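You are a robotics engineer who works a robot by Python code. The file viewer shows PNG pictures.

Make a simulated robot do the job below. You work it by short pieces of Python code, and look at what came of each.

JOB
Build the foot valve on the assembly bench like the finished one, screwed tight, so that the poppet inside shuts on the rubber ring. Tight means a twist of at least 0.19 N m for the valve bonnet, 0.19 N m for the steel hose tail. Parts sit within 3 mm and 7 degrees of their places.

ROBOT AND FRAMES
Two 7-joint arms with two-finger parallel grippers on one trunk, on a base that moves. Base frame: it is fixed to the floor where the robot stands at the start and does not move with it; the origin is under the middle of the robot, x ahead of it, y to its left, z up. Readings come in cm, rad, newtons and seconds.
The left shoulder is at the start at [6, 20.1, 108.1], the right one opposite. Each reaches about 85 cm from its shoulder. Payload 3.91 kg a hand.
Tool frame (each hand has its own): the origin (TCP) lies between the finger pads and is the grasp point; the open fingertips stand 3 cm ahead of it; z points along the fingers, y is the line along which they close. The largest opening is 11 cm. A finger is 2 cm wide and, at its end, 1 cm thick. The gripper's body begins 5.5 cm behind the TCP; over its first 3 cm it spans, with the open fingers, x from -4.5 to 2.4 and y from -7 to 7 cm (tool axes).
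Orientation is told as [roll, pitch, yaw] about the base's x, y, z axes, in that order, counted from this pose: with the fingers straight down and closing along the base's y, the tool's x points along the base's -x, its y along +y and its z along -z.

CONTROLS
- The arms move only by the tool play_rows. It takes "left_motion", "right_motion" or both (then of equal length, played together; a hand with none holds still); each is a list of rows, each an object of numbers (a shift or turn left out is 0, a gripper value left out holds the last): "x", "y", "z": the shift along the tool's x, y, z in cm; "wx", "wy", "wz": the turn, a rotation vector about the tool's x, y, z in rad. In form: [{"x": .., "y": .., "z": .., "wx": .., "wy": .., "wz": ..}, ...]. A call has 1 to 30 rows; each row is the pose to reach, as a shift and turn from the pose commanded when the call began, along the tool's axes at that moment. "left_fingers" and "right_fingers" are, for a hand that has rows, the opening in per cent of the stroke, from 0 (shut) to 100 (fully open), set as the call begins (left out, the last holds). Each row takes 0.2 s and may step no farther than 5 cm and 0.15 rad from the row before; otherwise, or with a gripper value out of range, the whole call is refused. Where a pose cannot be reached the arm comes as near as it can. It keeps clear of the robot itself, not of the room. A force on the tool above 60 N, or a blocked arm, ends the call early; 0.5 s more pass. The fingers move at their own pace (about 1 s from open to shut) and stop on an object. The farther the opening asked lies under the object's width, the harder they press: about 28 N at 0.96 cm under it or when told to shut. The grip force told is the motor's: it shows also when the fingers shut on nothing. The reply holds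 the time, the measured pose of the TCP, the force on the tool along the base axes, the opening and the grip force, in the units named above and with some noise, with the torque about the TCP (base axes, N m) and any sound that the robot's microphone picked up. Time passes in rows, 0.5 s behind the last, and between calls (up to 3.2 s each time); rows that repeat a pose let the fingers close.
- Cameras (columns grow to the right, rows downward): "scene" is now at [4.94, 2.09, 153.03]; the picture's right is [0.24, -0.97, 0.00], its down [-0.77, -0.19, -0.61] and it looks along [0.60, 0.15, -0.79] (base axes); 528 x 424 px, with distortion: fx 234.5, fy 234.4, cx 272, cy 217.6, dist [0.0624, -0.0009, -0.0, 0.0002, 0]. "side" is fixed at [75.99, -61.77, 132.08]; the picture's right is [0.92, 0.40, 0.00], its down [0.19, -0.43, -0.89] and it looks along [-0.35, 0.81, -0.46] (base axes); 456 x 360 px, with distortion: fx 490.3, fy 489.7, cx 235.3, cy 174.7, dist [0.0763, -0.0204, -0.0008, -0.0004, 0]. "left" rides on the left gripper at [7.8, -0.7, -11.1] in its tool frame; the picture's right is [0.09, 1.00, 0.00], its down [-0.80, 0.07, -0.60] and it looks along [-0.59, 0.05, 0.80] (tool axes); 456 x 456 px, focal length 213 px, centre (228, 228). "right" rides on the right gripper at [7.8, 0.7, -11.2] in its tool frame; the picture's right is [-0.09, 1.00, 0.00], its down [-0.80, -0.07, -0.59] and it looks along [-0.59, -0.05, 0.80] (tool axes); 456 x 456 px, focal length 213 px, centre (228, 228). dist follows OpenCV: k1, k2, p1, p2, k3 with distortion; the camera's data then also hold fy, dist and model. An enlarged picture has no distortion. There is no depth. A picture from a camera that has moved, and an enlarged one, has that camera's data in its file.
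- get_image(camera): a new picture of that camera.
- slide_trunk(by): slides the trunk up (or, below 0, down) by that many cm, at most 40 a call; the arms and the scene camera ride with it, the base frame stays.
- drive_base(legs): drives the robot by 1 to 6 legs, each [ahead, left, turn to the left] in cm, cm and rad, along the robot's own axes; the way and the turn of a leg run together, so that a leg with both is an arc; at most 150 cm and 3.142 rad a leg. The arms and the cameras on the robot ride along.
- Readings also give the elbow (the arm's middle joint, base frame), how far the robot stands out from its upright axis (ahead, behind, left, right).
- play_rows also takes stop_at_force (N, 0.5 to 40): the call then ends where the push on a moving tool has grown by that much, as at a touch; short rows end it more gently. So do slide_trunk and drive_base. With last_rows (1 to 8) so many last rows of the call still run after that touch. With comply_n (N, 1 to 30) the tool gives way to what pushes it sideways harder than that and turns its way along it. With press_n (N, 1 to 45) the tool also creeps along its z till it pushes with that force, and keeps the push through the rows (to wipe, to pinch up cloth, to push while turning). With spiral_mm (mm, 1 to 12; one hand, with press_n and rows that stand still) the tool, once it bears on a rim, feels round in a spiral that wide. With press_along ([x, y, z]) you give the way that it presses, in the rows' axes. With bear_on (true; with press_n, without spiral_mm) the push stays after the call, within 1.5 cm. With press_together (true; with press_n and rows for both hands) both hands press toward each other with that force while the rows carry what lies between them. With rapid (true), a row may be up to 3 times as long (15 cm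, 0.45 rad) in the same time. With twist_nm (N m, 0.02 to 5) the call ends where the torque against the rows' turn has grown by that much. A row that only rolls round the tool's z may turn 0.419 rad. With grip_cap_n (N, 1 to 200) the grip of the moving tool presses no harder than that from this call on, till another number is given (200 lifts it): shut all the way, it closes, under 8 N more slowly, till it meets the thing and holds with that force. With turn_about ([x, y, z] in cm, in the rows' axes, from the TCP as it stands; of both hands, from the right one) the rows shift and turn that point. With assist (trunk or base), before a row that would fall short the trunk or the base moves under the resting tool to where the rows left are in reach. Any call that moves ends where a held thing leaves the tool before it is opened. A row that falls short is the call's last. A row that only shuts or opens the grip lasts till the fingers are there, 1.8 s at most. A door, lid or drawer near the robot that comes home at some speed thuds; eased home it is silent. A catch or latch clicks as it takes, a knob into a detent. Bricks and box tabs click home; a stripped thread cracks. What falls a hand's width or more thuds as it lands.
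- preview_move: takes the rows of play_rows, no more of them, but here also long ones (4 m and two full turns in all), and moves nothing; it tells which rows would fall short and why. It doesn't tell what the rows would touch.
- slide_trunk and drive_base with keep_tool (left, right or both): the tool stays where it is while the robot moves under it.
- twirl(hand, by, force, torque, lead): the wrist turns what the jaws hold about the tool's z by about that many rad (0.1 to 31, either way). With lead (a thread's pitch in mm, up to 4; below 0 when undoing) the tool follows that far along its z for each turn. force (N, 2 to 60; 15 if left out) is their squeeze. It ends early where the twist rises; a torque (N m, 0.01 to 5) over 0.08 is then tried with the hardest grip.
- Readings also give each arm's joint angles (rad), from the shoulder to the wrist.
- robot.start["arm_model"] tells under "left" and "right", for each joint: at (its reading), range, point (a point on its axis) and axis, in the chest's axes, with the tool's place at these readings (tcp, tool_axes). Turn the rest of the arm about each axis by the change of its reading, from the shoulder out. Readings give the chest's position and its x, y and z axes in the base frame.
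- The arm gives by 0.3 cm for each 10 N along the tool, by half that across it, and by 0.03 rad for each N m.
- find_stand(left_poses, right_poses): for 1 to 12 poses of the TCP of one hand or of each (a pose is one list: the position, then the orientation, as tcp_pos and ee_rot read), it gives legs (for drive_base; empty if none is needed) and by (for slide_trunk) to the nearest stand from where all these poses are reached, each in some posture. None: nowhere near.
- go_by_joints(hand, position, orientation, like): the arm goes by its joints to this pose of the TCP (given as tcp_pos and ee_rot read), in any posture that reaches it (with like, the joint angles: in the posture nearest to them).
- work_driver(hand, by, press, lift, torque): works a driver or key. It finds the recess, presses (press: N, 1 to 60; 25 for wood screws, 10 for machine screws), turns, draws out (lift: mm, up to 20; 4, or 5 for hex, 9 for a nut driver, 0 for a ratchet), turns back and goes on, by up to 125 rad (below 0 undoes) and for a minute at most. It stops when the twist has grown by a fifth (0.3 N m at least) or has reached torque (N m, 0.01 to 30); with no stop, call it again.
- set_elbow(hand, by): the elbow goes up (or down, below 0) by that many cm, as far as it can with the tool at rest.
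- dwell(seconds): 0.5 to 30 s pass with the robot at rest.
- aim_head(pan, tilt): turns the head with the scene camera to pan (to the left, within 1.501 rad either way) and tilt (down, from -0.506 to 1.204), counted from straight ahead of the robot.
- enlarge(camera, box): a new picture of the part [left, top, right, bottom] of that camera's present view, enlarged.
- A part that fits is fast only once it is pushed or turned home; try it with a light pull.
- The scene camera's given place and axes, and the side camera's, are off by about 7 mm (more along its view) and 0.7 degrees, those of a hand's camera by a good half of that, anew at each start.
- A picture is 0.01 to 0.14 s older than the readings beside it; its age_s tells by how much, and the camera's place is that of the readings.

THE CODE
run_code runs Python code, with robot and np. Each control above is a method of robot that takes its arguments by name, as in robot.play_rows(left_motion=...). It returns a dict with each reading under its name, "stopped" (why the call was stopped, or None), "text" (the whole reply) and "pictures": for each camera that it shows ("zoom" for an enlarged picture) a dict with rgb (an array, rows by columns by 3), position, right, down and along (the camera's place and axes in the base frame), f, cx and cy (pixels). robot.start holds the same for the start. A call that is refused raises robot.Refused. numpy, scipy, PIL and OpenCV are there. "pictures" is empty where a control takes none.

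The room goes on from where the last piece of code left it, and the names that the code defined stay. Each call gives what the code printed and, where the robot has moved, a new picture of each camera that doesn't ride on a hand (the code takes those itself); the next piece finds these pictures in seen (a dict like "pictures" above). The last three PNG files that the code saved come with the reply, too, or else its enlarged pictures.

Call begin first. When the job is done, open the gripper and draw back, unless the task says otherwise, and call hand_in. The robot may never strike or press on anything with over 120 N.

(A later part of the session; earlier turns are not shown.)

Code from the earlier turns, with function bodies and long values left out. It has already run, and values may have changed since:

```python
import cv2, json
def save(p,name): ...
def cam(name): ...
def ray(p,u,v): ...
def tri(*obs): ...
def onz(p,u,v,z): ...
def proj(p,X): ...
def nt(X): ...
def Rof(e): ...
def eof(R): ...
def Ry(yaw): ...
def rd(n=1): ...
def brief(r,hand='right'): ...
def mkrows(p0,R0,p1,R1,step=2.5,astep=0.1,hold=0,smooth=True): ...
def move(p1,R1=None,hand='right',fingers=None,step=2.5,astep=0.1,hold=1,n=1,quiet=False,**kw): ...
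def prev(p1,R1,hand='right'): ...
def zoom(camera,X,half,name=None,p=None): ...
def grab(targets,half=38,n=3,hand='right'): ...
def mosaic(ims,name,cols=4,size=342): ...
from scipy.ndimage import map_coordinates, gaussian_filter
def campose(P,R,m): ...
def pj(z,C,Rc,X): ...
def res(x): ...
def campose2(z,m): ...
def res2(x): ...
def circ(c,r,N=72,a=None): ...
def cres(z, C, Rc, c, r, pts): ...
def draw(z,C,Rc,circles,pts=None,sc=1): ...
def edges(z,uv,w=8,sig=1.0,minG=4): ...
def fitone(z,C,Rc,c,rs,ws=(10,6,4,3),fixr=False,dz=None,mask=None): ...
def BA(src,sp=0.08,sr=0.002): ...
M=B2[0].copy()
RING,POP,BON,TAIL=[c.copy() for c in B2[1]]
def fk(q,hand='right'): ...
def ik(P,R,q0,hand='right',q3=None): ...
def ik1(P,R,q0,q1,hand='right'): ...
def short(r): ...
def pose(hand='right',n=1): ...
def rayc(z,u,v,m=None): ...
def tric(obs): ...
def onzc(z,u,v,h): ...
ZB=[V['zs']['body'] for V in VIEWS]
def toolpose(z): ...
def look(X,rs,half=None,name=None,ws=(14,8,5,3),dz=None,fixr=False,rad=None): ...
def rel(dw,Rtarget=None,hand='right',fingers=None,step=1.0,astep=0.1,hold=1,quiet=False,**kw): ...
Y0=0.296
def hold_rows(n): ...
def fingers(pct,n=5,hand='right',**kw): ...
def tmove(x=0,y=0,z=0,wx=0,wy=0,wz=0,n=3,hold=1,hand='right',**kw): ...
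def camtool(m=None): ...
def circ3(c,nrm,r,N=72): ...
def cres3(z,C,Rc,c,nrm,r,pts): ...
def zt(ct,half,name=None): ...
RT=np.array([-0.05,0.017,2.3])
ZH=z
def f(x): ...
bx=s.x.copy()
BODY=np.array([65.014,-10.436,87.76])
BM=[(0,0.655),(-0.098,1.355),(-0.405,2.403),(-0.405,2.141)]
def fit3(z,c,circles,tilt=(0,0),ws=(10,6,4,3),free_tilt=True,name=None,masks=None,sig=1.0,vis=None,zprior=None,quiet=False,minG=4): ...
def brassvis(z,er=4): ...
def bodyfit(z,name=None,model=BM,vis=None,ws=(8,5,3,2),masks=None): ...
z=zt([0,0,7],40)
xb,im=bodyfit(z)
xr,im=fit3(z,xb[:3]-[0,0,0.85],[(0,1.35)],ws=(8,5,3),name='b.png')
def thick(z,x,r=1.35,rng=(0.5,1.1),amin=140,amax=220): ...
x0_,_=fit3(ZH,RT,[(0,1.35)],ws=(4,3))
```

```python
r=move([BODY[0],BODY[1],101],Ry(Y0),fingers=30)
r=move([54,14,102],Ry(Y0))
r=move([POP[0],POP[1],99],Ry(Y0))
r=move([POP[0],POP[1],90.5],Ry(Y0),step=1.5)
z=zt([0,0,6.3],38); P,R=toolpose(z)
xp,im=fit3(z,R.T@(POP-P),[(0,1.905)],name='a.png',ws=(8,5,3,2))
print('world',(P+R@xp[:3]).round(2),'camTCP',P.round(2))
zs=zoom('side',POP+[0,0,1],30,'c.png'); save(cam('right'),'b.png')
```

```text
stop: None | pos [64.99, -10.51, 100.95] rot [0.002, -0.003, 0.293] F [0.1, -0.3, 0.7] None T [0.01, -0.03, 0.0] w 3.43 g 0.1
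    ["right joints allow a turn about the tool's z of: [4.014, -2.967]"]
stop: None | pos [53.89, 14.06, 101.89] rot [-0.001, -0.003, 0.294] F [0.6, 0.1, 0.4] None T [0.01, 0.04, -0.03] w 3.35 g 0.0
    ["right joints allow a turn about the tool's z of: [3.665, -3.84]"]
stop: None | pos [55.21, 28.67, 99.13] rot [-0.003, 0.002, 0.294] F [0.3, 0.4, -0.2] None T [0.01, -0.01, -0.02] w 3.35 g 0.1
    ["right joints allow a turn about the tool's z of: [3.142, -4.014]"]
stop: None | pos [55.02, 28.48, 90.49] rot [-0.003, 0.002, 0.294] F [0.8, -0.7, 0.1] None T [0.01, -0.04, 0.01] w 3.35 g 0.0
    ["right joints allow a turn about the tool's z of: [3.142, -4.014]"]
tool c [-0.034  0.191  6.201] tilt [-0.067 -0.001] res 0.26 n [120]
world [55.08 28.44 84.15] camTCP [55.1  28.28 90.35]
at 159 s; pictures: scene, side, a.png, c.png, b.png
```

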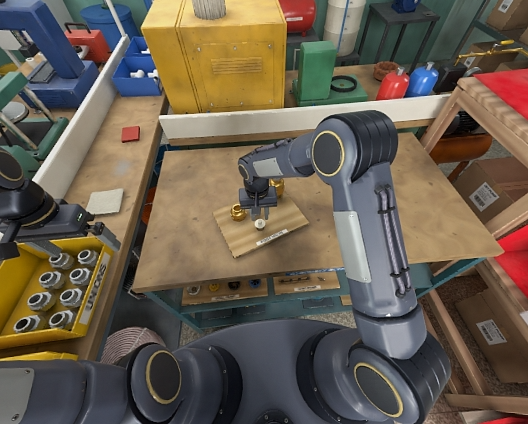

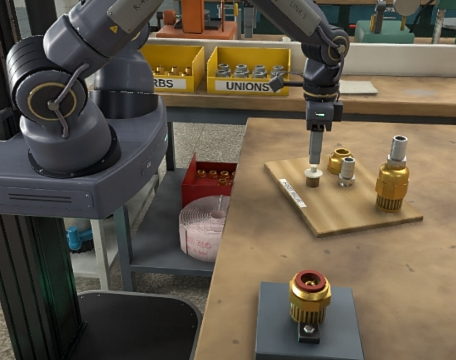

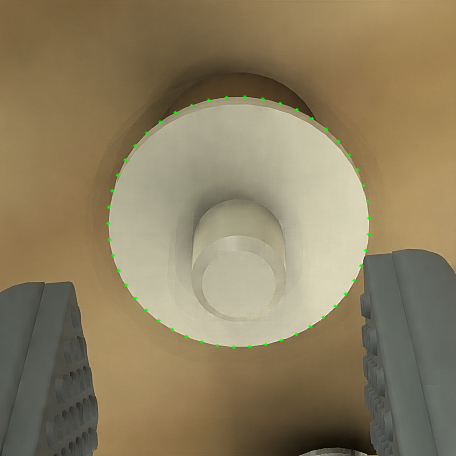

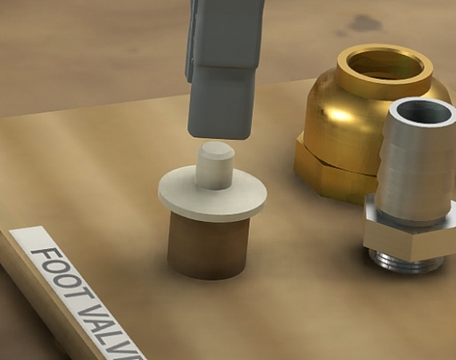

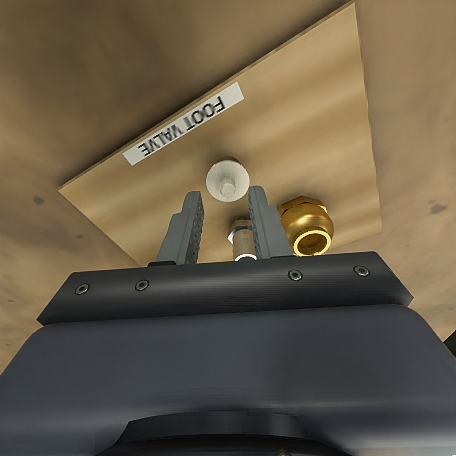

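```python
far=lambda a:(a>85)&(a<275)
near=lambda a:(a<70)|(a>290)
def onplane(z,u,v,h):
    C,Rc=camtool(); d=Rc@np.array([(u-z['cx'])/z['f'],(v-z['cy'])/z['f'],1]); return C+d*(h-C[2])/d[2]
for th_ in (0.2,0.25,0.3,0.35):
    xp,im=fit3(z,[-0.1,0.19,6.2],[(0,1.9),(th_,1.9)],masks=[far,near],ws=(4,3,2),name='a.png')
xp,im=fit3(z,[-0.1,0.19,6.2],[(0,1.9),(0.3,1.9)],masks=[far,near],ws=(4,3,2),name='a.png',free_tilt=False)
print((P+R@xp[:3]).round(2))
for h in (1.2,1.3,1.4,1.5,1.6): print(h,onplane(z,239,283.5,xp[2]-h).round(2), np.linalg.norm(onplane(z,192,278,xp[2]-h+.15)-onplane(z,286,272,xp[2]-h+.15)).round(2))
```

```text
tool c [-0.057  0.189  6.168] tilt [-0.026  0.003] res 0.12 n [63, 47]
tool c [-0.073  0.187  6.177] tilt [-0.015  0.003] res 0.11 n [63, 47]
tool c [-0.089  0.186  6.188] tilt [-0.005  0.004] res 0.12 n [63, 47]
tool c [-0.107  0.184  6.201] tilt [0.006 0.005] res 0.13 n [63, 47]
tool c [-0.084  0.188  6.173] tilt [0. 0.] res 0.13 n [63, 47]
[55.13 28.45 84.18]
1.2 [-0.29  0.17  4.97] 1.32
1.3 [-0.24  0.17  4.87] 1.31
1.4 [-0.19  0.17  4.77] 1.31
1.5 [-0.14  0.18  4.67] 1.3
1.6 [-0.09  0.18  4.57] 1.29
at 159 s; pictures: a.png
```

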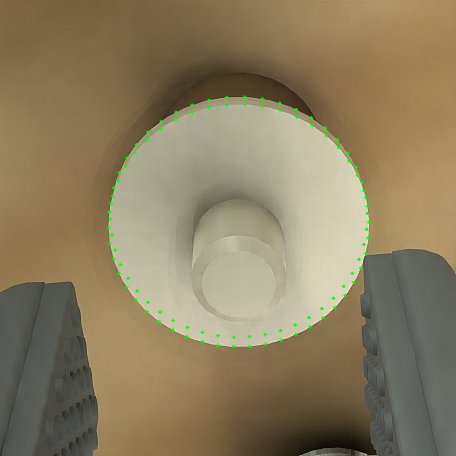

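```python
PM=[(0,1.9),(0.3,1.9)]
r=tmove(x=-0.085,y=0.188,z=2.85,n=8,stop_at_force=3)
z=zt([0,0,3.2],42)
def whitevis(z,er=3):
    im=gaussian_filter(z['rgb'].astype(float),(1,1,0)); r,g,b=im[...,0],im[...,1],im[...,2]
    bad=cv2.morphologyEx((b>0.97*r).astype(np.uint8),cv2.MORPH_OPEN,np.ones((5,5),np.uint8))
    return cv2.dilate(bad,np.ones((2*er+1,2*er+1),np.uint8))==0
xp,im=fit3(z,[0,0,3.32],PM,masks=[far,near],ws=(8,5,3,2),name='a.png',free_tilt=False,vis=whitevis(z))
zs=zoom('side',POP+[0,0,1],30,'c.png')
```

```text
stop: None | pos [55.09, 28.76, 87.57] rot [-0.003, 0.002, 0.294] F [0.5, 0.5, -0.4] None T [0.04, -0.04, -0.01] w 3.35 g 0.0
    ["right joints allow a turn about the tool's z of: [3.142, -4.014]"]
tool c [0.019 0.    3.272] tilt [0. 0.] res 0.14 n [56, 47]
at 161 s; pictures: scene, side, a.png, c.png
```

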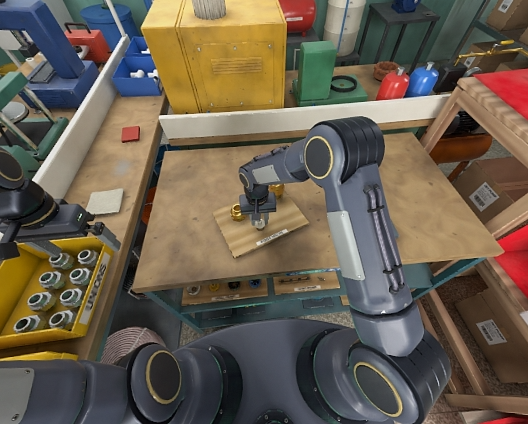

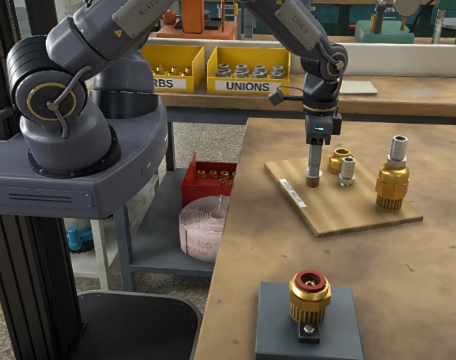

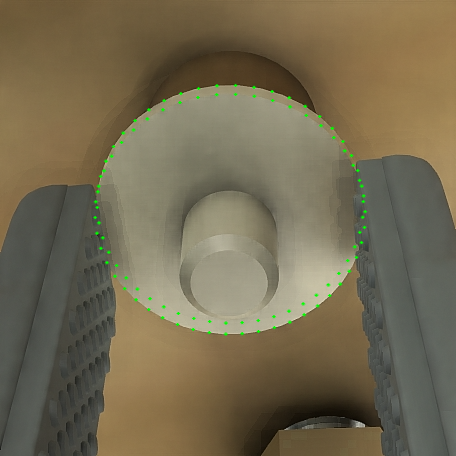

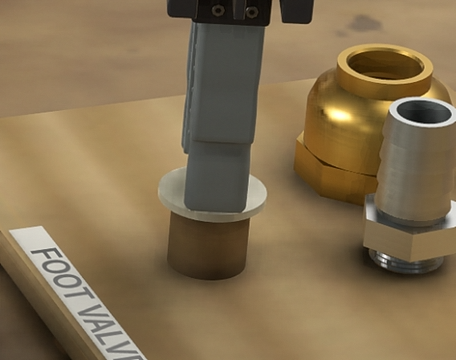

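```python
r=fingers(0,n=8,grip_cap_n=18)
z=zt([0,0,3.2],42)
xp,im=fit3(z,[0,0,3.27],PM,masks=[far,near],ws=(5,3,2),vis=whitevis(z))
r=tmove(z=-4.5,n=15,stop_at_force=8)
z=zt([0,0,3.2],42)
xp,im=fit3(z,[0,0,3.27],PM,masks=[far,near],ws=(5,3,2),vis=whitevis(z),name='a.png')
zs=zoom('side',POP+[0,0,3],30,'c.png')
```

```text
stop: None | pos [55.21, 28.68, 87.55] rot [0.001, 0.005, 0.299] F [-0.8, 0.0, 1.3] [0.04, 0.02, 0.15] T [0.01, 0.0, 0.0] w 1.16 g 16.5
    ["right joints allow a turn about the tool's z of: [3.142, -4.014]"]
tool c [0.039 0.007 3.272] tilt [-0.003 -0.008] res 0.14 n [23, 47]
stop: None | pos [55.15, 28.86, 92.12] rot [0.001, 0.005, 0.299] F [-0.2, 0.4, -0.6] None T [0.03, 0.02, -0.04] w 1.16 g 17.4
    ["right joints allow a turn about the tool's z of: [3.142, -4.014]"]
tool c [0.032 0.007 3.289] tilt [-0.007 -0.005] res 0.13 n [18, 47]
at 167 s; pictures: scene, side, a.png, c.png
```

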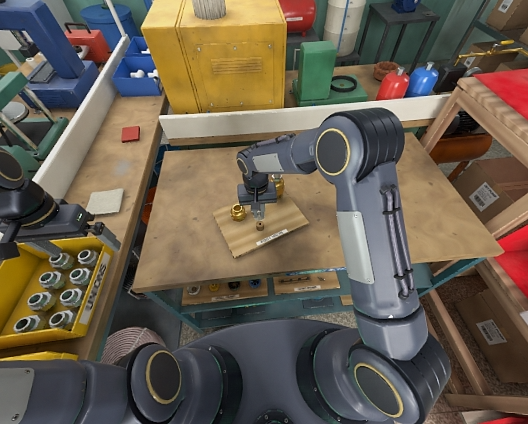

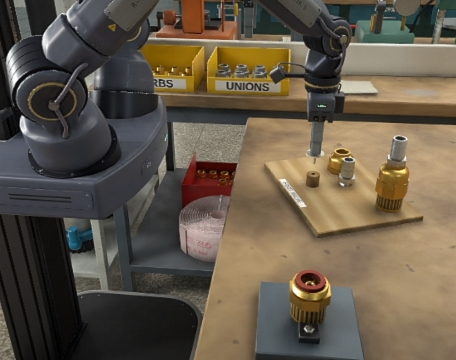

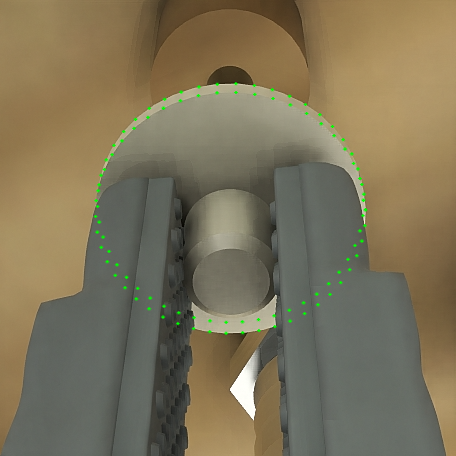

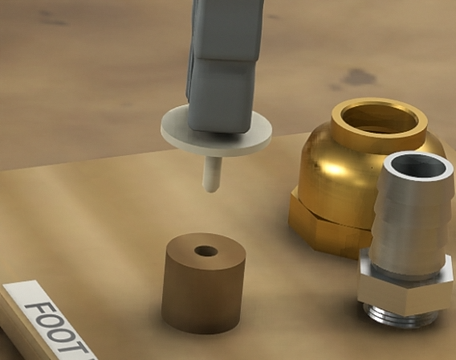

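```python
PT=xp.copy()
r=move([POP[0],POP[1],103],Ry(Y0))
r=move([56,10,104],Ry(Y0))
r=move([BODY[0],BODY[1],101],Ry(Y0))
r=move([BODY[0]+0.04,BODY[1]+0.08,96.3],Ry(Y0),step=1)
z=zt([0,0,6],50)
def brassvis2(z,er=4):
    im=gaussian_filter(z['rgb'].astype(float),(1,1,0)); r,g,b=im[...,0],im[...,1],im[...,2]
    red=(r>1.7*g)&(b>0.75*g)&(r>30)
    grey=(b>0.72*r)&(r<245)&(r>40)
    bad=cv2.morphologyEx((red|grey).astype(np.uint8),cv2.MORPH_OPEN,np.ones((5,5),np.uint8))
    return cv2.dilate(bad,np.ones((2*er+1,2*er+1),np.uint8))==0
xb,im=bodyfit(z,'a.png',model=[BM[0],BM[2]],vis=brassvis2(z))
xp,im=fit3(z,PT[:3],PM,masks=[far,near],ws=(3,2),vis=whitevis(z),name='b.png')
zs=zoom('side',BODY+[0,0,2.5],32,'c.png')
```

```text
stop: None | pos [55.02, 28.49, 102.91] rot [0.001, -0.003, 0.301] F [0.2, -0.2, -0.9] None T [0.0, 0.01, -0.03] w 1.16 g 17.2
    ["right joints allow a turn about the tool's z of: [3.142, -4.014]"]
stop: None | pos [55.88, 9.86, 104.07] rot [-0.005, 0.004, 0.292] F [0.2, 0.0, -0.6] None T [-0.04, -0.02, 0.0] w 1.16 g 17.7
    ["right joints allow a turn about the tool's z of: [3.84, -3.665]"]
stop: None | pos [65.02, -10.46, 100.9] rot [0.005, -0.003, 0.291] F [-0.3, -0.2, -0.2] None T [0.01, 0.01, 0.01] w 1.16 g 17.7
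    ["right joints allow a turn about the tool's z of: [4.014, -2.967]"]
stop: None | pos [64.89, -10.26, 96.32] rot [-0.003, 0.001, 0.3] F [0.6, 0.6, 0.4] None T [0.0, -0.03, 0.0] w 1.16 g 17.6
    ["right joints allow a turn about the tool's z of: [4.189, -2.967]"]
tool c [0.014 0.021 8.442] tilt [0.001 0.001] res 0.09 n [63, 71]
  pose-predicted [ 0.02 -0.01  8.46]
tool c [0.041 0.012 3.27 ] tilt [-0.004 -0.004] res 0.11 n [12, 41]
at 178 s; pictures: scene, side, a.png, b.png, c.png
```

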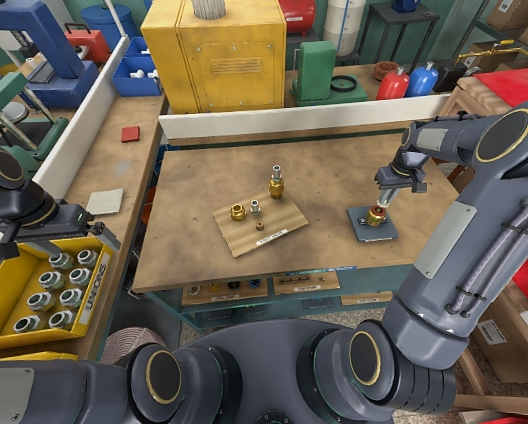

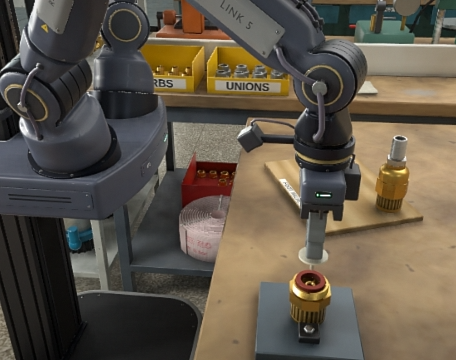

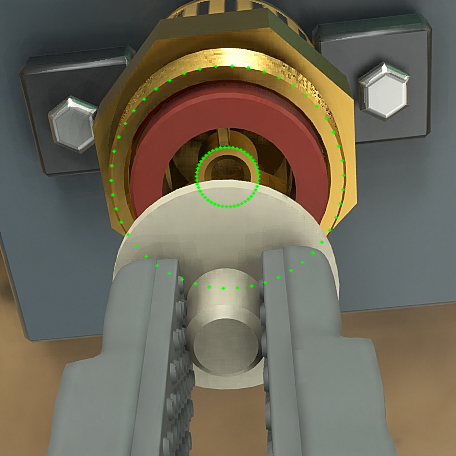

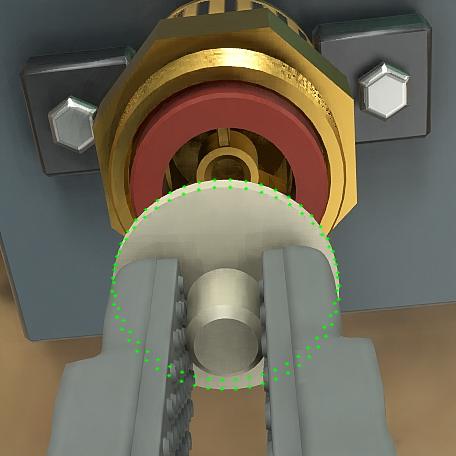

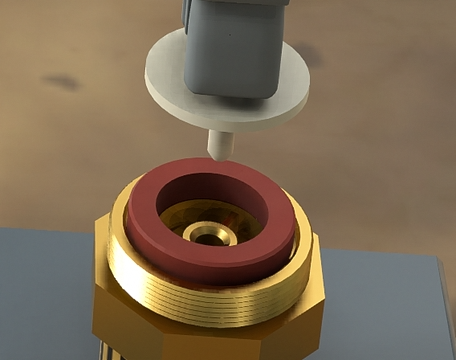

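```python
r=tmove(x=-0.015,y=0.015,z=2.3,n=8,stop_at_force=3)
z=zt([0,0,4.7],48)
xb,im=bodyfit(z,'a.png',model=[BM[2]],vis=brassvis2(z),ws=(6,4,3,2))
zs=zoom('side',BODY+[0,0,1.5],30,'c.png')
```

```text
stop: None | pos [65.11, -10.23, 94.0] rot [-0.003, -0.001, 0.3] F [-0.3, 0.4, -0.7] None T [-0.01, -0.02, 0.03] w 1.16 g 17.2
    ["right joints allow a turn about the tool's z of: [4.189, -3.142]"]
tool c [ 0.114 -0.008  6.133] tilt [0.001 0.002] res 0.15 n [71]
  pose-predicted [ 0.02 -0.09  6.12]
at 180 s; pictures: scene, side, a.png, c.png
```

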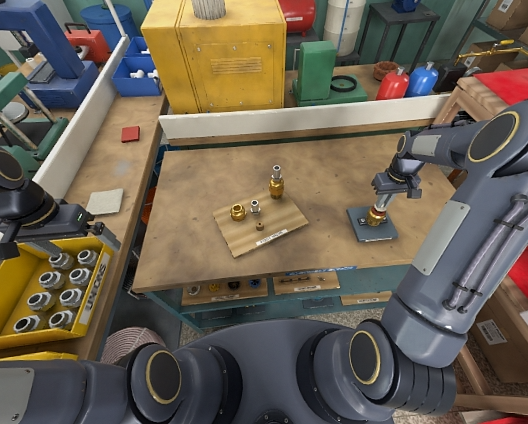

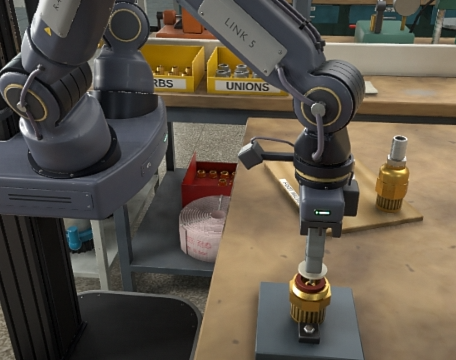

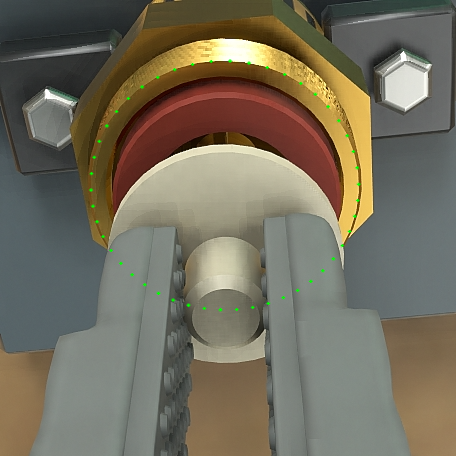

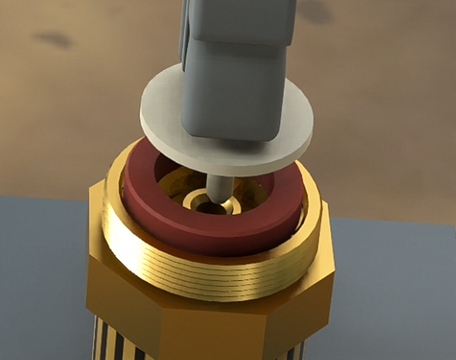

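```python
r=tmove(x=0.08,y=-0.01,z=0.05,n=1)
r=tmove(z=1.9,n=19,stop_at_force=3)
z=zt([0,0,3.7],48)
xb,im=bodyfit(z,'a.png',model=[BM[2]],vis=brassvis2(z),ws=(6,4,3,2))
xp,im=fit3(z,PT[:3],PM,masks=[far,near],ws=(3,2),vis=whitevis(z))
print('disc top over hub',xb[2]-xp[2])
zs=zoom('side',BODY+[0,0,1.0],30,'c.png')
```

```text
stop: None | pos [64.91, -10.27, 93.92] rot [-0.003, -0.001, 0.3] F [0.1, -0.4, -0.5] None T [0.0, -0.02, 0.0] w 1.16 g 17.2
    ["right joints allow a turn about the tool's z of: [4.189, -3.142]"]
stop: stopped in row 18 (right hand): the force on the tool changed by as much as was asked; the commanded pose now lies on the row's line, as far along as the tool got | pos [64.9, -10.35, 92.39] rot [-0.003, -0.001, 0.3] F [0.5, -0.1, 0.0] None T [-0.01, 0.0, 0.01] w 1.16 g 17.5
    ["right joints allow a turn about the tool's z of: [4.189, -3.142]", "stopped in row 18 (right hand): the force on the tool changed by as much as was asked; the commanded pose now lies on the row's line, as far along as the tool got"]
tool c [-0.032 -0.171  4.055] tilt [-0.     0.003] res 1.19 n [32]
  pose-predicted [-0.17 -0.12  4.54]
tool c [0.039 0.014 3.277] tilt [-0.005  0.   ] res 0.09 n [8, 47]
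disc top over hub 0.7782731367974769
at 184 s; pictures: scene, side, a.png, c.png
```

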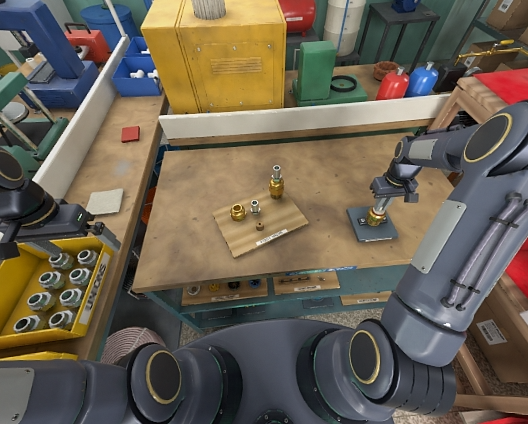

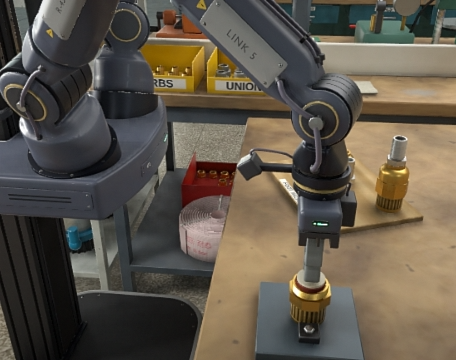

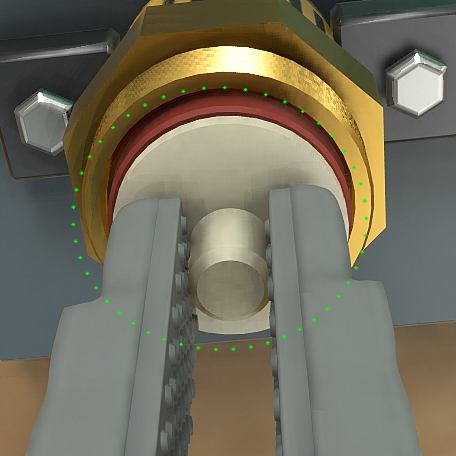

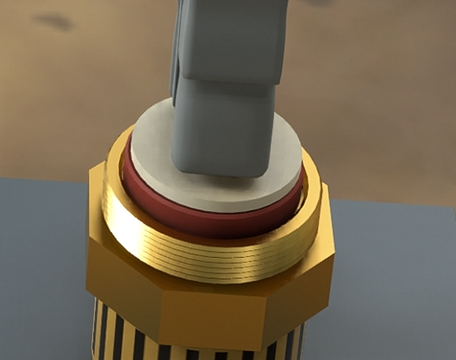

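```python
r=fingers(30,n=5)
r=tmove(z=-4,n=6)
z=zt([0,0,7.6],38)
P,R=toolpose(z)
xp,im=fit3(z,[0.03,0,7.27],PM,masks=[far,near],ws=(8,5,3,2),name='b.png')
xb,im=fit3(z,xp[:3]+[0,0,1.2],[BM[2]],free_tilt=False,ws=(6,4,3,2),vis=brassvis2(z,2),name='a.png',minG=2.5)
print('offset',(xb-xp)[:3].round(3))
zs=zoom('side',BODY+[0,0,1.0],30,'c.png')
```

```text
stop: None | pos [64.9, -10.35, 92.41] rot [-0.003, 0.001, 0.3] F [0.7, -0.1, 0.2] [0.19, -0.12, 0.0] T [0.02, 0.0, 0.02] w 3.25 g 0.0
    ["right joints allow a turn about the tool's z of: [4.189, -3.142]"]
stop: None | pos [64.96, -10.4, 96.4] rot [-0.003, 0.001, 0.3] F [-0.2, -0.3, -0.2] None T [0.06, 0.02, 0.0] w 3.25 g 0.1
    ["right joints allow a turn about the tool's z of: [4.189, -2.967]"]
tool c [0.05  0.038 7.276] tilt [-0.001  0.003] res 0.09 n [63, 47]
tool c [ 0.007 -0.011  8.601] tilt [0. 0.] res 0.16 n [79]
offset [-0.043 -0.049  1.325]
at 188 s; pictures: scene, side, b.png, a.png, c.png
```

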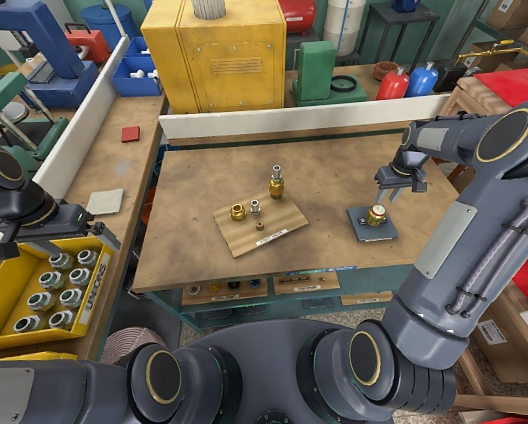

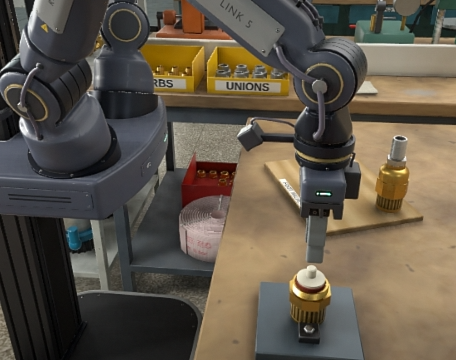

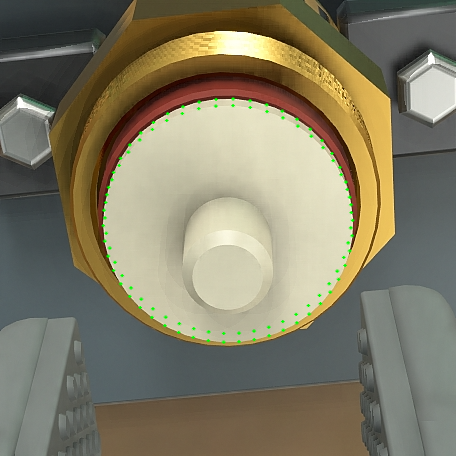

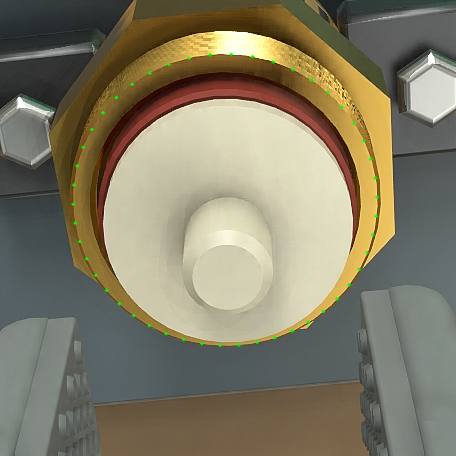

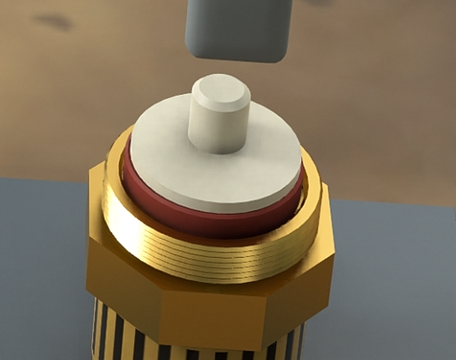

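```python
r=move([BODY[0],BODY[1],103],Ry(Y0),fingers=68)
r=move([54,16,104],Ry(Y0))
r=move([BON[0],BON[1],102],Ry(Y0))
r=move([BON[0],BON[1],92],Ry(Y0),step=1.5); print(r['right_joint angles'])
z=zt([0,0,8.3],46); P,R=toolpose(z)
NM=[(0,1.425),(0,1.75)]
xn,im=fit3(z,R.T@(BON-P),NM,name='a.png',ws=(10,6,3,2))
print('world',(P+R@xn[:3]).round(2),'camTCP',P.round(2))
ZF=zoom('side',np.array([70.9,25.5,89]),42,'b.png')
zs=zoom('side',BON+[0,0,-1],30,'c.png')
```

```text
stop: None | pos [65.02, -10.27, 103.19] rot [0.004, 0.0, 0.292] F [-0.3, -0.1, 0.2] None T [-0.02, -0.03, -0.03] w 7.47 g 0.1
    ["right joints allow a turn about the tool's z of: [4.014, -2.967]"]
stop: None | pos [53.93, 15.99, 103.81] rot [-0.004, -0.001, 0.3] F [-0.4, 0.3, -0.3] None T [-0.01, 0.02, 0.01] w 7.47 g 0.0
    ["right joints allow a turn about the tool's z of: [3.665, -3.84]"]
stop: None | pos [57.86, 41.24, 101.87] rot [-0.004, 0.001, 0.3] F [-0.2, 0.0, 0.8] None T [0.02, 0.01, 0.02] w 7.47 g 0.2
    ["right joints allow a turn about the tool's z of: [2.618, -3.84]"]
stop: None | pos [58.24, 41.2, 91.9] rot [0.002, 0.002, 0.291] F [0.9, -0.5, -0.4] None T [-0.01, 0.01, -0.02] w 7.47 g 0.2
    ["right joints allow a turn about the tool's z of: [2.618, -3.84]"]
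[-0.559, 1.295, -0.077, 0.796, -0.237, 1.241, 0.634]
tool c [-2.237 -0.827 11.224] tilt [-0.13  0.07] res 0.7 n [20, 20]
world [60.49 41.07 80.69] camTCP [58.14 41.2  91.91]
at 199 s; pictures: scene, side, a.png, b.png, c.png
```

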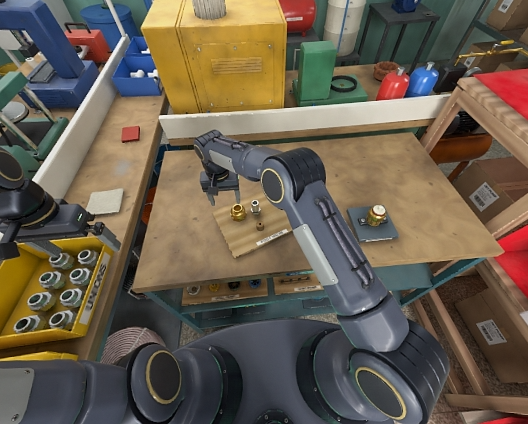

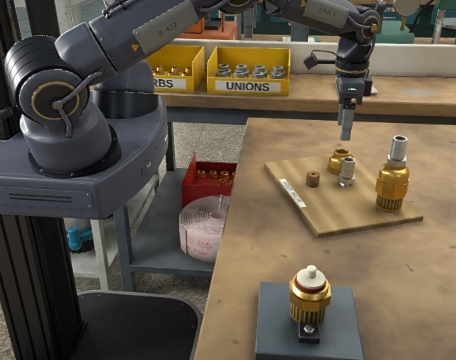

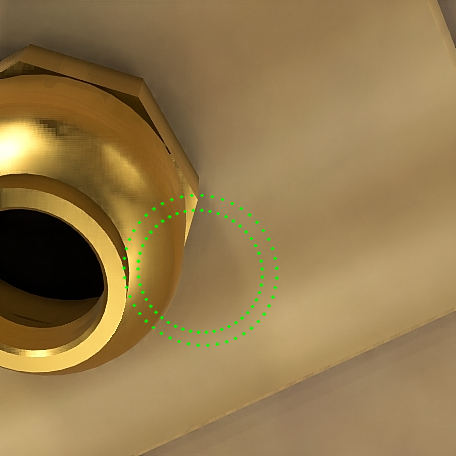

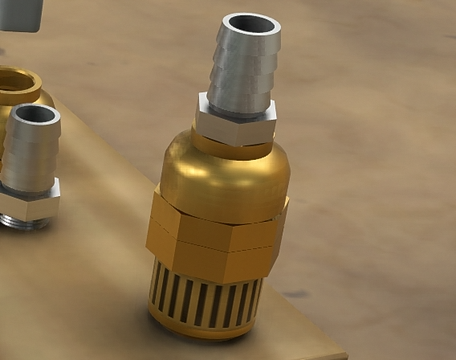

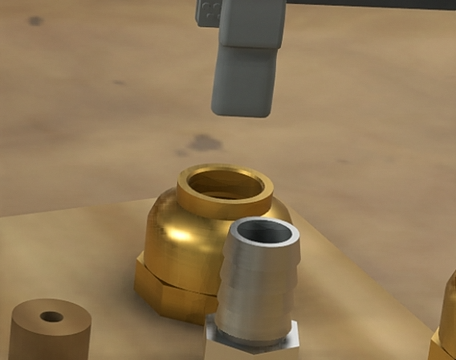

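```python
r=move([58.5,37.5,99],Ry(Y0))
p=cam('right'); save(p,'b.png')
C,Rc=campose2(z,M); B0=onzc(z,27,282,85.84); print(B0)
c,P,R,zz=look(B0,[1.425,1.75],name='a.png',rad=3.2,ws=(14,8,5,3))
BON=c.copy()
c,P,R,zz2=look(TAIL,[0.945,1.2],name='c.png',rad=2.5,ws=(14,8,5,3))
print('tail before',TAIL)
```

```text
stop: None | pos [58.51, 37.62, 99.04] rot [0.002, 0.0, 0.3] F [-0.3, 0.0, -0.6] None T [0.0, -0.01, -0.01] w 7.47 g 0.1
    ["right joints allow a turn about the tool's z of: [2.618, -3.84]"]
[58.93925578 37.7972582  85.84      ]
world [59.03 37.78 85.84] r [1.43  1.756] res 0.09 | tool [-0.62  0.06 13.21] dxy [0.54 0.29] | camTCP [58.49 37.49 99.05] [0.005 0.002 0.301]
world [61.62 31.8  87.04] r [0.948 1.202] res 0.07 | tool [-1.32 -6.41 11.98] dxy [ 3.13 -5.68] | camTCP [58.49 37.49 99.05] [0.005 0.002 0.301]
tail before [61.58629238 31.85740808 87.04032423]
at 200 s; pictures: scene, side, b.png, a.png, c.png
```

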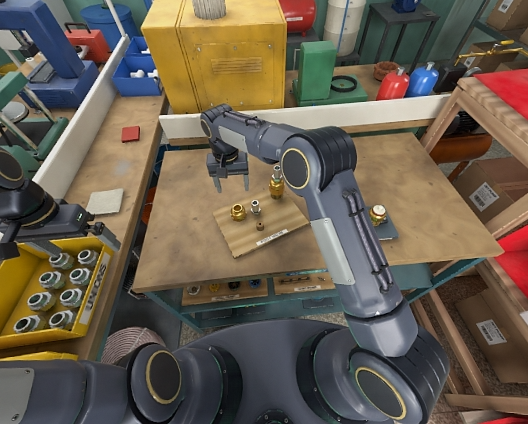

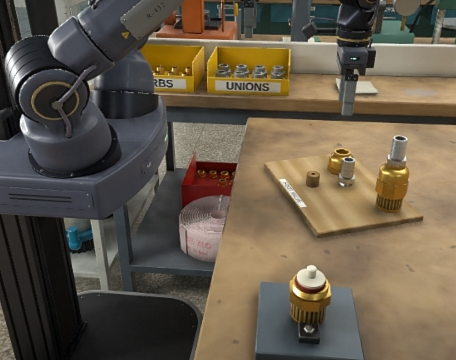

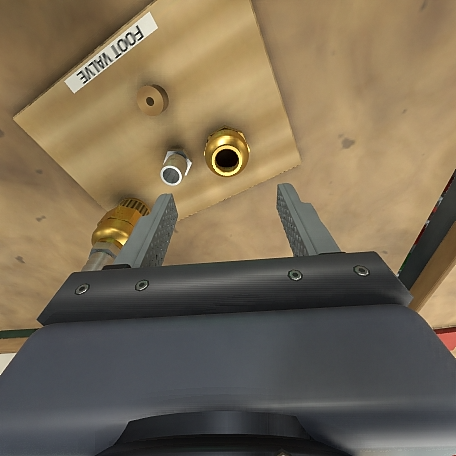

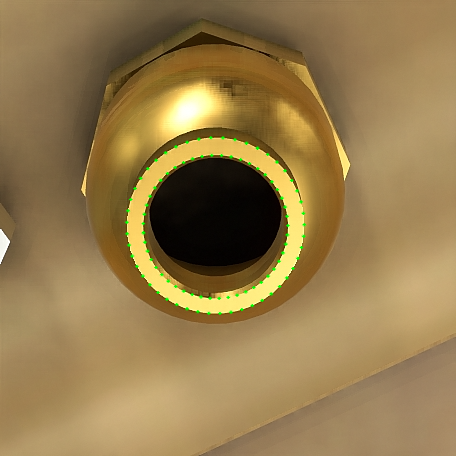

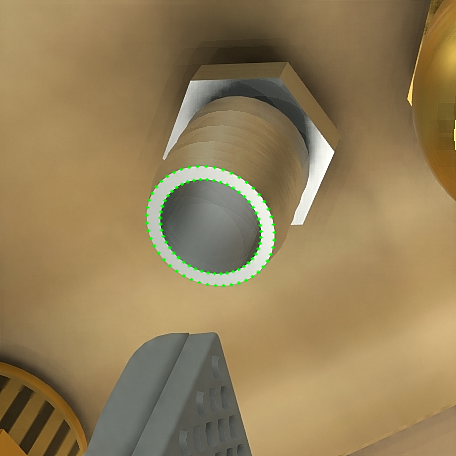

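```python
for h in (82.3,82.6,82.9):
    print(h,[(round(float(np.linalg.norm(d[:2])),2),round(float(np.degrees(np.arctan2(d[1],d[0]))%45),1)) for d in [onzc(zz,u,v,h)-BON for u,v in [(203,32),(306,66),(350,168),(81,191),(108,86)]]])
print('bottom',[(round(float(np.linalg.norm(d[:2])),2),round(float(np.degrees(np.arctan2(d[1],d[0]))%45),1)) for d in [onzc(zz,u,v,81.28)-BON for u,v in [(203,19),(302,52)]]])
TAIL=c.copy()
for h in (82.8,83.1,83.4,83.7):
    print(h,[(round(float(np.linalg.norm(d[:2])),2),round(float(np.degrees(np.arctan2(d[1],d[0]))%60),1)) for d in [onzc(zz2,u,v,h)-TAIL for u,v in [(191,81),(281,79),(334,152),(302,224),(164,159)]]])
print(np.degrees(np.arctan2(*(TAIL-BON)[[1,0]])), np.linalg.norm((TAIL-BON)[:2]))
```

```text
82.3 [(2.9, 16.9), (2.95, 16.5), (2.98, 14.6), (3.0, 19.1), (2.91, 18.0)]
82.6 [(2.96, 16.7), (2.98, 17.6), (2.95, 16.4), (2.96, 17.4), (2.94, 16.6)]
82.9 [(3.02, 16.6), (3.02, 18.7), (2.93, 18.2), (2.92, 15.6), (2.97, 15.3)]
bottom [(2.96, 16.8), (2.97, 17.5)]
82.8 [(1.81, 47.7), (1.73, 43.0), (1.8, 40.5), (1.93, 40.5), (1.93, 48.1)]
83.1 [(1.84, 44.1), (1.84, 42.8), (1.85, 43.9), (1.85, 43.9), (1.83, 45.0)]
83.4 [(1.88, 40.5), (1.95, 42.6), (1.91, 47.1), (1.78, 47.6), (1.74, 41.5)]
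83.7 [(1.93, 37.2), (2.05, 42.4), (1.97, 50.1), (1.71, 51.7), (1.66, 37.7)]
-66.54715174681166 6.51584675319019
at 200 s; pictures: none, as the robot has not moved
```

```python
YB=np.radians(39.5-90)
r=move([BON[0],BON[1],99],Ry(YB),astep=0.12)
r=move([BON[0],BON[1],90.5],Ry(YB),step=1.5)
z=zt([0,0,6.3],50); P,R=toolpose(z)
NM=[(0,1.427),(0,1.753)]
xn,im=fit3(z,R.T@(BON-P),NM,name='a.png',ws=(10,6,3,2))
print('world',(P+R@xn[:3]).round(2),'camTCP',P.round(2),eof(R).round(3))
save(cam('right'),'b.png')
```

```text
stop: None | pos [59.03, 37.77, 98.98] rot [-0.001, -0.008, -0.882] F [0.0, 0.8, 0.2] None T [-0.01, 0.01, 0.05] w 7.47 g 0.0
    ["right joints allow a turn about the tool's z of: [1.571, -5.061]"]
stop: None | pos [58.84, 37.83, 90.49] rot [-0.001, -0.001, -0.886] F [-0.8, 0.7, -0.7] None T [0.03, -0.03, 0.03] w 7.47 g 0.0
    ["right joints allow a turn about the tool's z of: [1.571, -5.061]"]
tool c [-0.049  0.16   4.564] tilt [ 0.004 -0.003] res 0.18 n [118, 118]
world [59.03 37.87 85.85] camTCP [58.87 37.81 90.41] [ 0.002 -0.    -0.886]
at 206 s; pictures: scene, side, a.png, b.png
```

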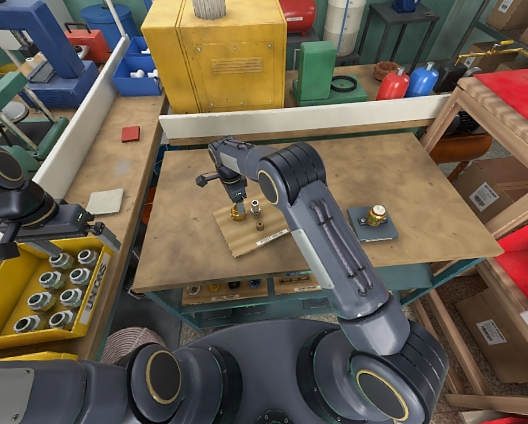

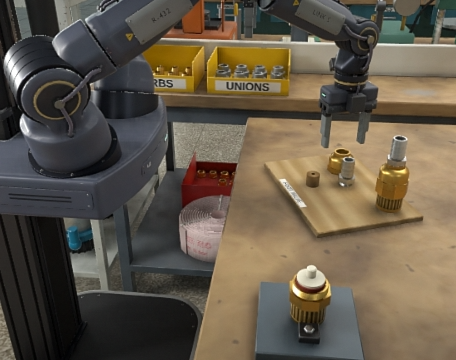

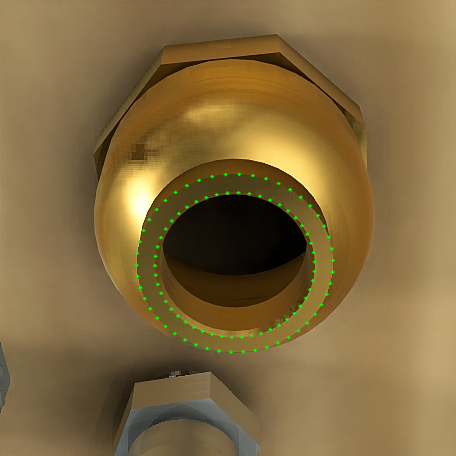

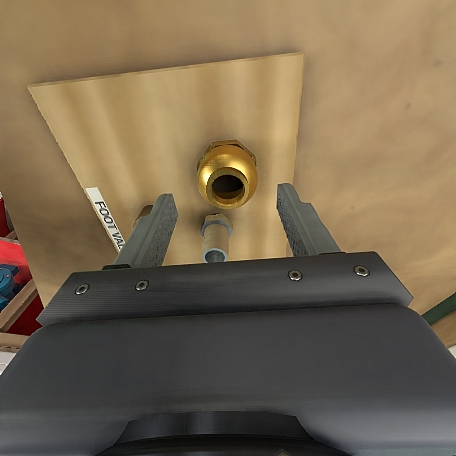

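```python
r=tmove(x=-0.05,y=0.16,z=5.75,wz=-0.004,n=12,stop_at_force=4)
z=zt([0,0,0.6],66)
def handvis(z,er=4):
    im=gaussian_filter(z['rgb'].astype(float),(1,1,0)); r,g,b=im[...,0],im[...,1],im[...,2]
    bad=cv2.morphologyEx(((b>0.85*r)&(r<235)&(b>25)).astype(np.uint8),cv2.MORPH_OPEN,np.ones((5,5),np.uint8))
    return cv2.dilate(bad,np.ones((2*er+1,2*er+1),np.uint8))==0
xn,im=fit3(z,[0,0,-1.19],NM,name='a.png',ws=(8,5,3,2),vis=handvis(z))
zs=zoom('side',BON+[0,0,-1],34,'c.png')
```

```text
stop: None | pos [59.16, 37.87, 84.78] rot [-0.001, -0.001, -0.886] F [-0.5, 0.7, -0.4] None T [-0.05, -0.01, 0.0] w 7.47 g 0.0
    ["right joints allow a turn about the tool's z of: [1.571, -5.061]"]
tool c [ 0.094 -0.05  -1.127] tilt [0.003 0.   ] res 0.2 n [101, 116]
at 208 s; pictures: scene, side, a.png, c.png
```

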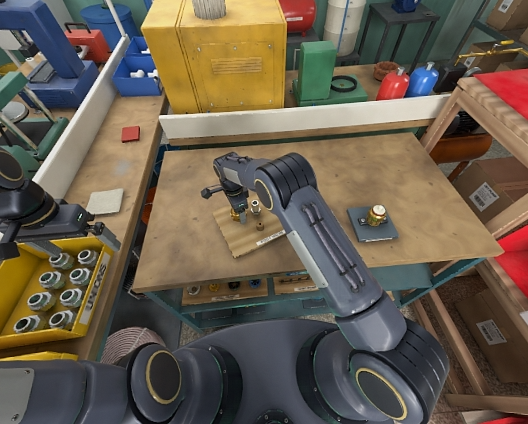

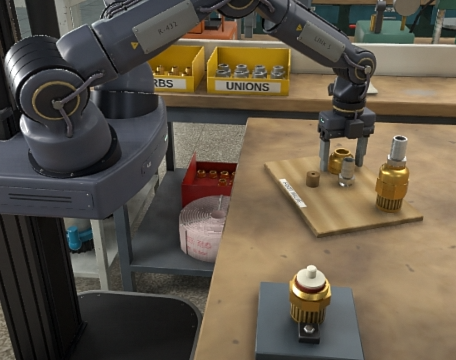

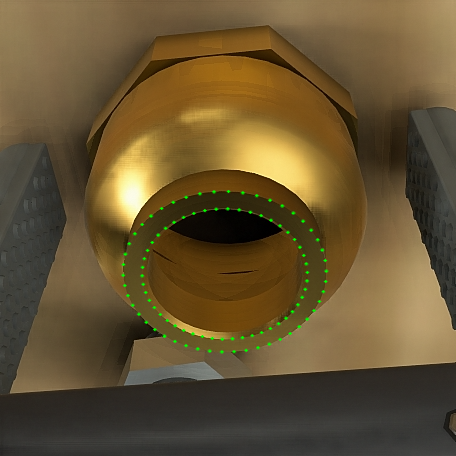

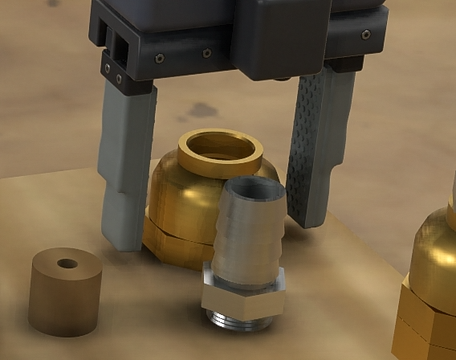

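```python
r=tmove(x=0.09,y=-0.05,z=0.05,n=1,hold=2)
z=zt([0,0,0.6],66); xn,im=fit3(z,[0,0,-1.17],NM,ws=(6,4,3,2),vis=handvis(z))
if abs(xn[0])>0.05:
    r=tmove(x=xn[0],y=xn[1],n=1,hold=2)
    z=zt([0,0,0.6],66); xn,im=fit3(z,[0,0,-1.17],NM,ws=(6,4,3,2),vis=handvis(z))
r=fingers(0,n=8,grip_cap_n=28)
z=zt([0,0,0.6],66); xn,im=fit3(z,xn[:3],NM,ws=(6,4,3,2),vis=handvis(z))
r=tmove(z=-1,n=4,stop_at_force=10)
z=zt([0,0,0.6],66); xn,im=fit3(z,xn[:3],NM,ws=(6,4,3,2),vis=handvis(z),name='a.png')
```

```text
stop: None | pos [59.03, 37.94, 84.65] rot [-0.001, -0.001, -0.886] F [0.7, 0.1, 0.6] [-0.01, 0.42, -0.11] T [-0.01, 0.04, 0.01] w 7.47 g 0.1
    ["right joints allow a turn about the tool's z of: [1.571, -5.061]"]
tool c [-0.025 -0.016 -1.225] tilt [0.003 0.   ] res 0.2 n [112, 117]
stop: None | pos [59.01, 37.91, 84.69] rot [0.0, 0.003, -0.881] F [-0.4, 0.4, 0.5] [0.0, -0.03, -0.11] T [0.05, 0.01, -0.03] w 5.43 g 27.5
    ["right joints allow a turn about the tool's z of: [1.571, -5.061]"]
tool c [-0.007  0.02  -1.197] tilt [-0.002 -0.002] res 0.21 n [111, 118]
stop: None | pos [59.09, 37.9, 85.76] rot [-0.002, 0.001, -0.881] F [0.8, 0.6, -1.8] None T [-0.02, -0.02, 0.0] w 5.43 g 28.2
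    ["right joints allow a turn about the tool's z of: [1.571, -5.061]"]
tool c [-0.017  0.018 -1.182] tilt [-0.006 -0.002] res 0.2 n [103, 99]
at 213 s; pictures: scene, side, a.png
```

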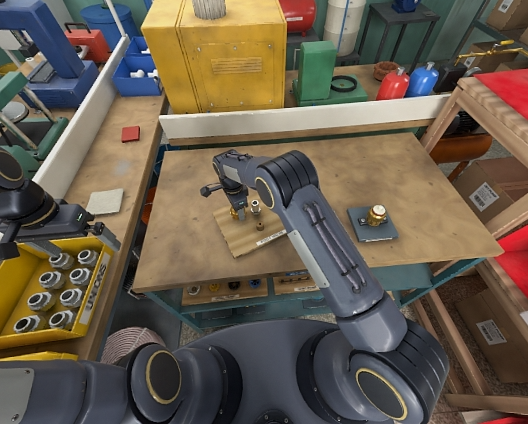

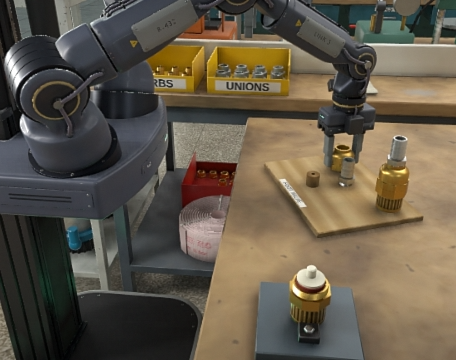

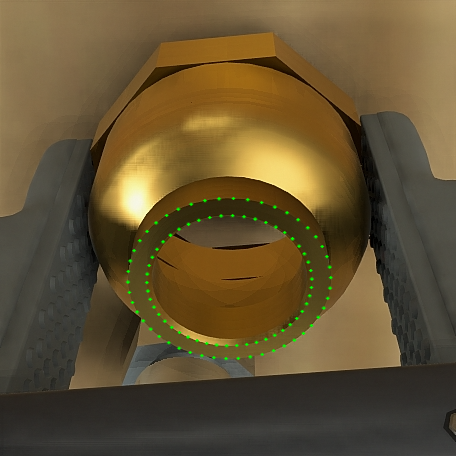

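```python
NT=xn.copy()
r=tmove(z=-6,n=8)
r=move([58,37,103],Ry(YB),step=2)
r=move([54,14,104],Ry(Y0),step=2)
YS=Y0+np.pi/2
r=move([BODY[0],BODY[1],103],Ry(YS),step=2)
r=move([BODY[0],BODY[1]+0.08,96],Ry(YS),step=1)
z=zt([0,0,4.5],70,'b.png')
xn,im=fit3(z,NT[:3],NM,ws=(4,3,2),vis=handvis(z))
# body octagon model from the earlier free views
for zi,cs in [(3,[(36,171),(112,53),(258,41),(360,128),(366,259)]),(0,[(52,190),(117,76),(242,60),(335,140),(342,263)])]:
    zz=ZB[zi]; d=bx[9:].reshape(-1,3)[zi]
    for h in (87.0,87.15,87.3):
        print(zi,h,[(round(float(np.linalg.norm(q[:2])),2),round(float(np.degrees(np.arctan2(q[1],q[0]))%45),1)) for q in [onzc(zz,u,v,h-d[2])+d-BODY for u,v in cs]])
zs=zoom('side',BODY+[0,0,2.5],36,'c.png')
```

```text
stop: None | pos [58.9, 37.97, 91.85] rot [0.0, 0.001, -0.881] F [-0.5, 0.1, -2.0] None T [-0.03, 0.02, 0.01] w 5.43 g 28.1
    ["right joints allow a turn about the tool's z of: [1.571, -5.061]"]
stop: None | pos [58.31, 37.07, 102.94] rot [0.0, 0.001, -0.881] F [-0.1, -0.4, -1.9] None T [-0.01, -0.02, -0.01] w 5.43 g 28.0
    ["right joints allow a turn about the tool's z of: [1.571, -5.061]"]
stop: None | pos [53.82, 13.89, 103.97] rot [-0.001, 0.005, 0.293] F [-0.1, 0.2, -2.4] None T [0.0, -0.01, 0.01] w 5.43 g 28.6
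    ["right joints allow a turn about the tool's z of: [3.665, -3.665]"]
stop: None | pos [65.14, -10.54, 103.29] rot [0.001, 0.001, 1.866] F [0.5, -1.1, -1.4] None T [0.02, 0.01, 0.01] w 5.43 g 28.2
    ["right joints allow a turn about the tool's z of: [5.585, -1.396]"]
stop: None | pos [64.93, -10.16, 95.86] rot [0.003, 0.0, 1.873] F [0.4, 0.0, -2.0] None T [0.03, 0.0, 0.01] w 5.43 g 27.2
    ["right joints allow a turn about the tool's z of: [5.76, -1.396]"]
tool c [-0.009  0.02  -1.198] tilt [-0.001  0.   ] res 0.12 n [120, 118]
3 87.0 [(2.92, 43.9), (2.98, 40.5), (2.95, 39.2), (2.97, 40.2), (3.06, 38.2)]
3 87.15 [(2.9, 42.6), (3.02, 39.9), (2.99, 39.5), (2.98, 41.3), (3.02, 39.4)]
3 87.3 [(2.89, 41.3), (3.05, 39.2), (3.03, 39.9), (2.99, 42.3), (2.97, 40.6)]
0 87.0 [(2.84, 0.9), (2.96, 41.0), (2.97, 40.4), (2.98, 41.0), (3.01, 39.5)]
0 87.15 [(2.83, 44.9), (2.98, 40.5), (3.0, 40.6), (2.99, 41.8), (2.98, 40.4)]
0 87.3 [(2.82, 44.0), (3.0, 40.0), (3.03, 40.8), (3.0, 42.6), (2.95, 41.3)]
at 227 s; pictures: scene, side, b.png, c.png
```

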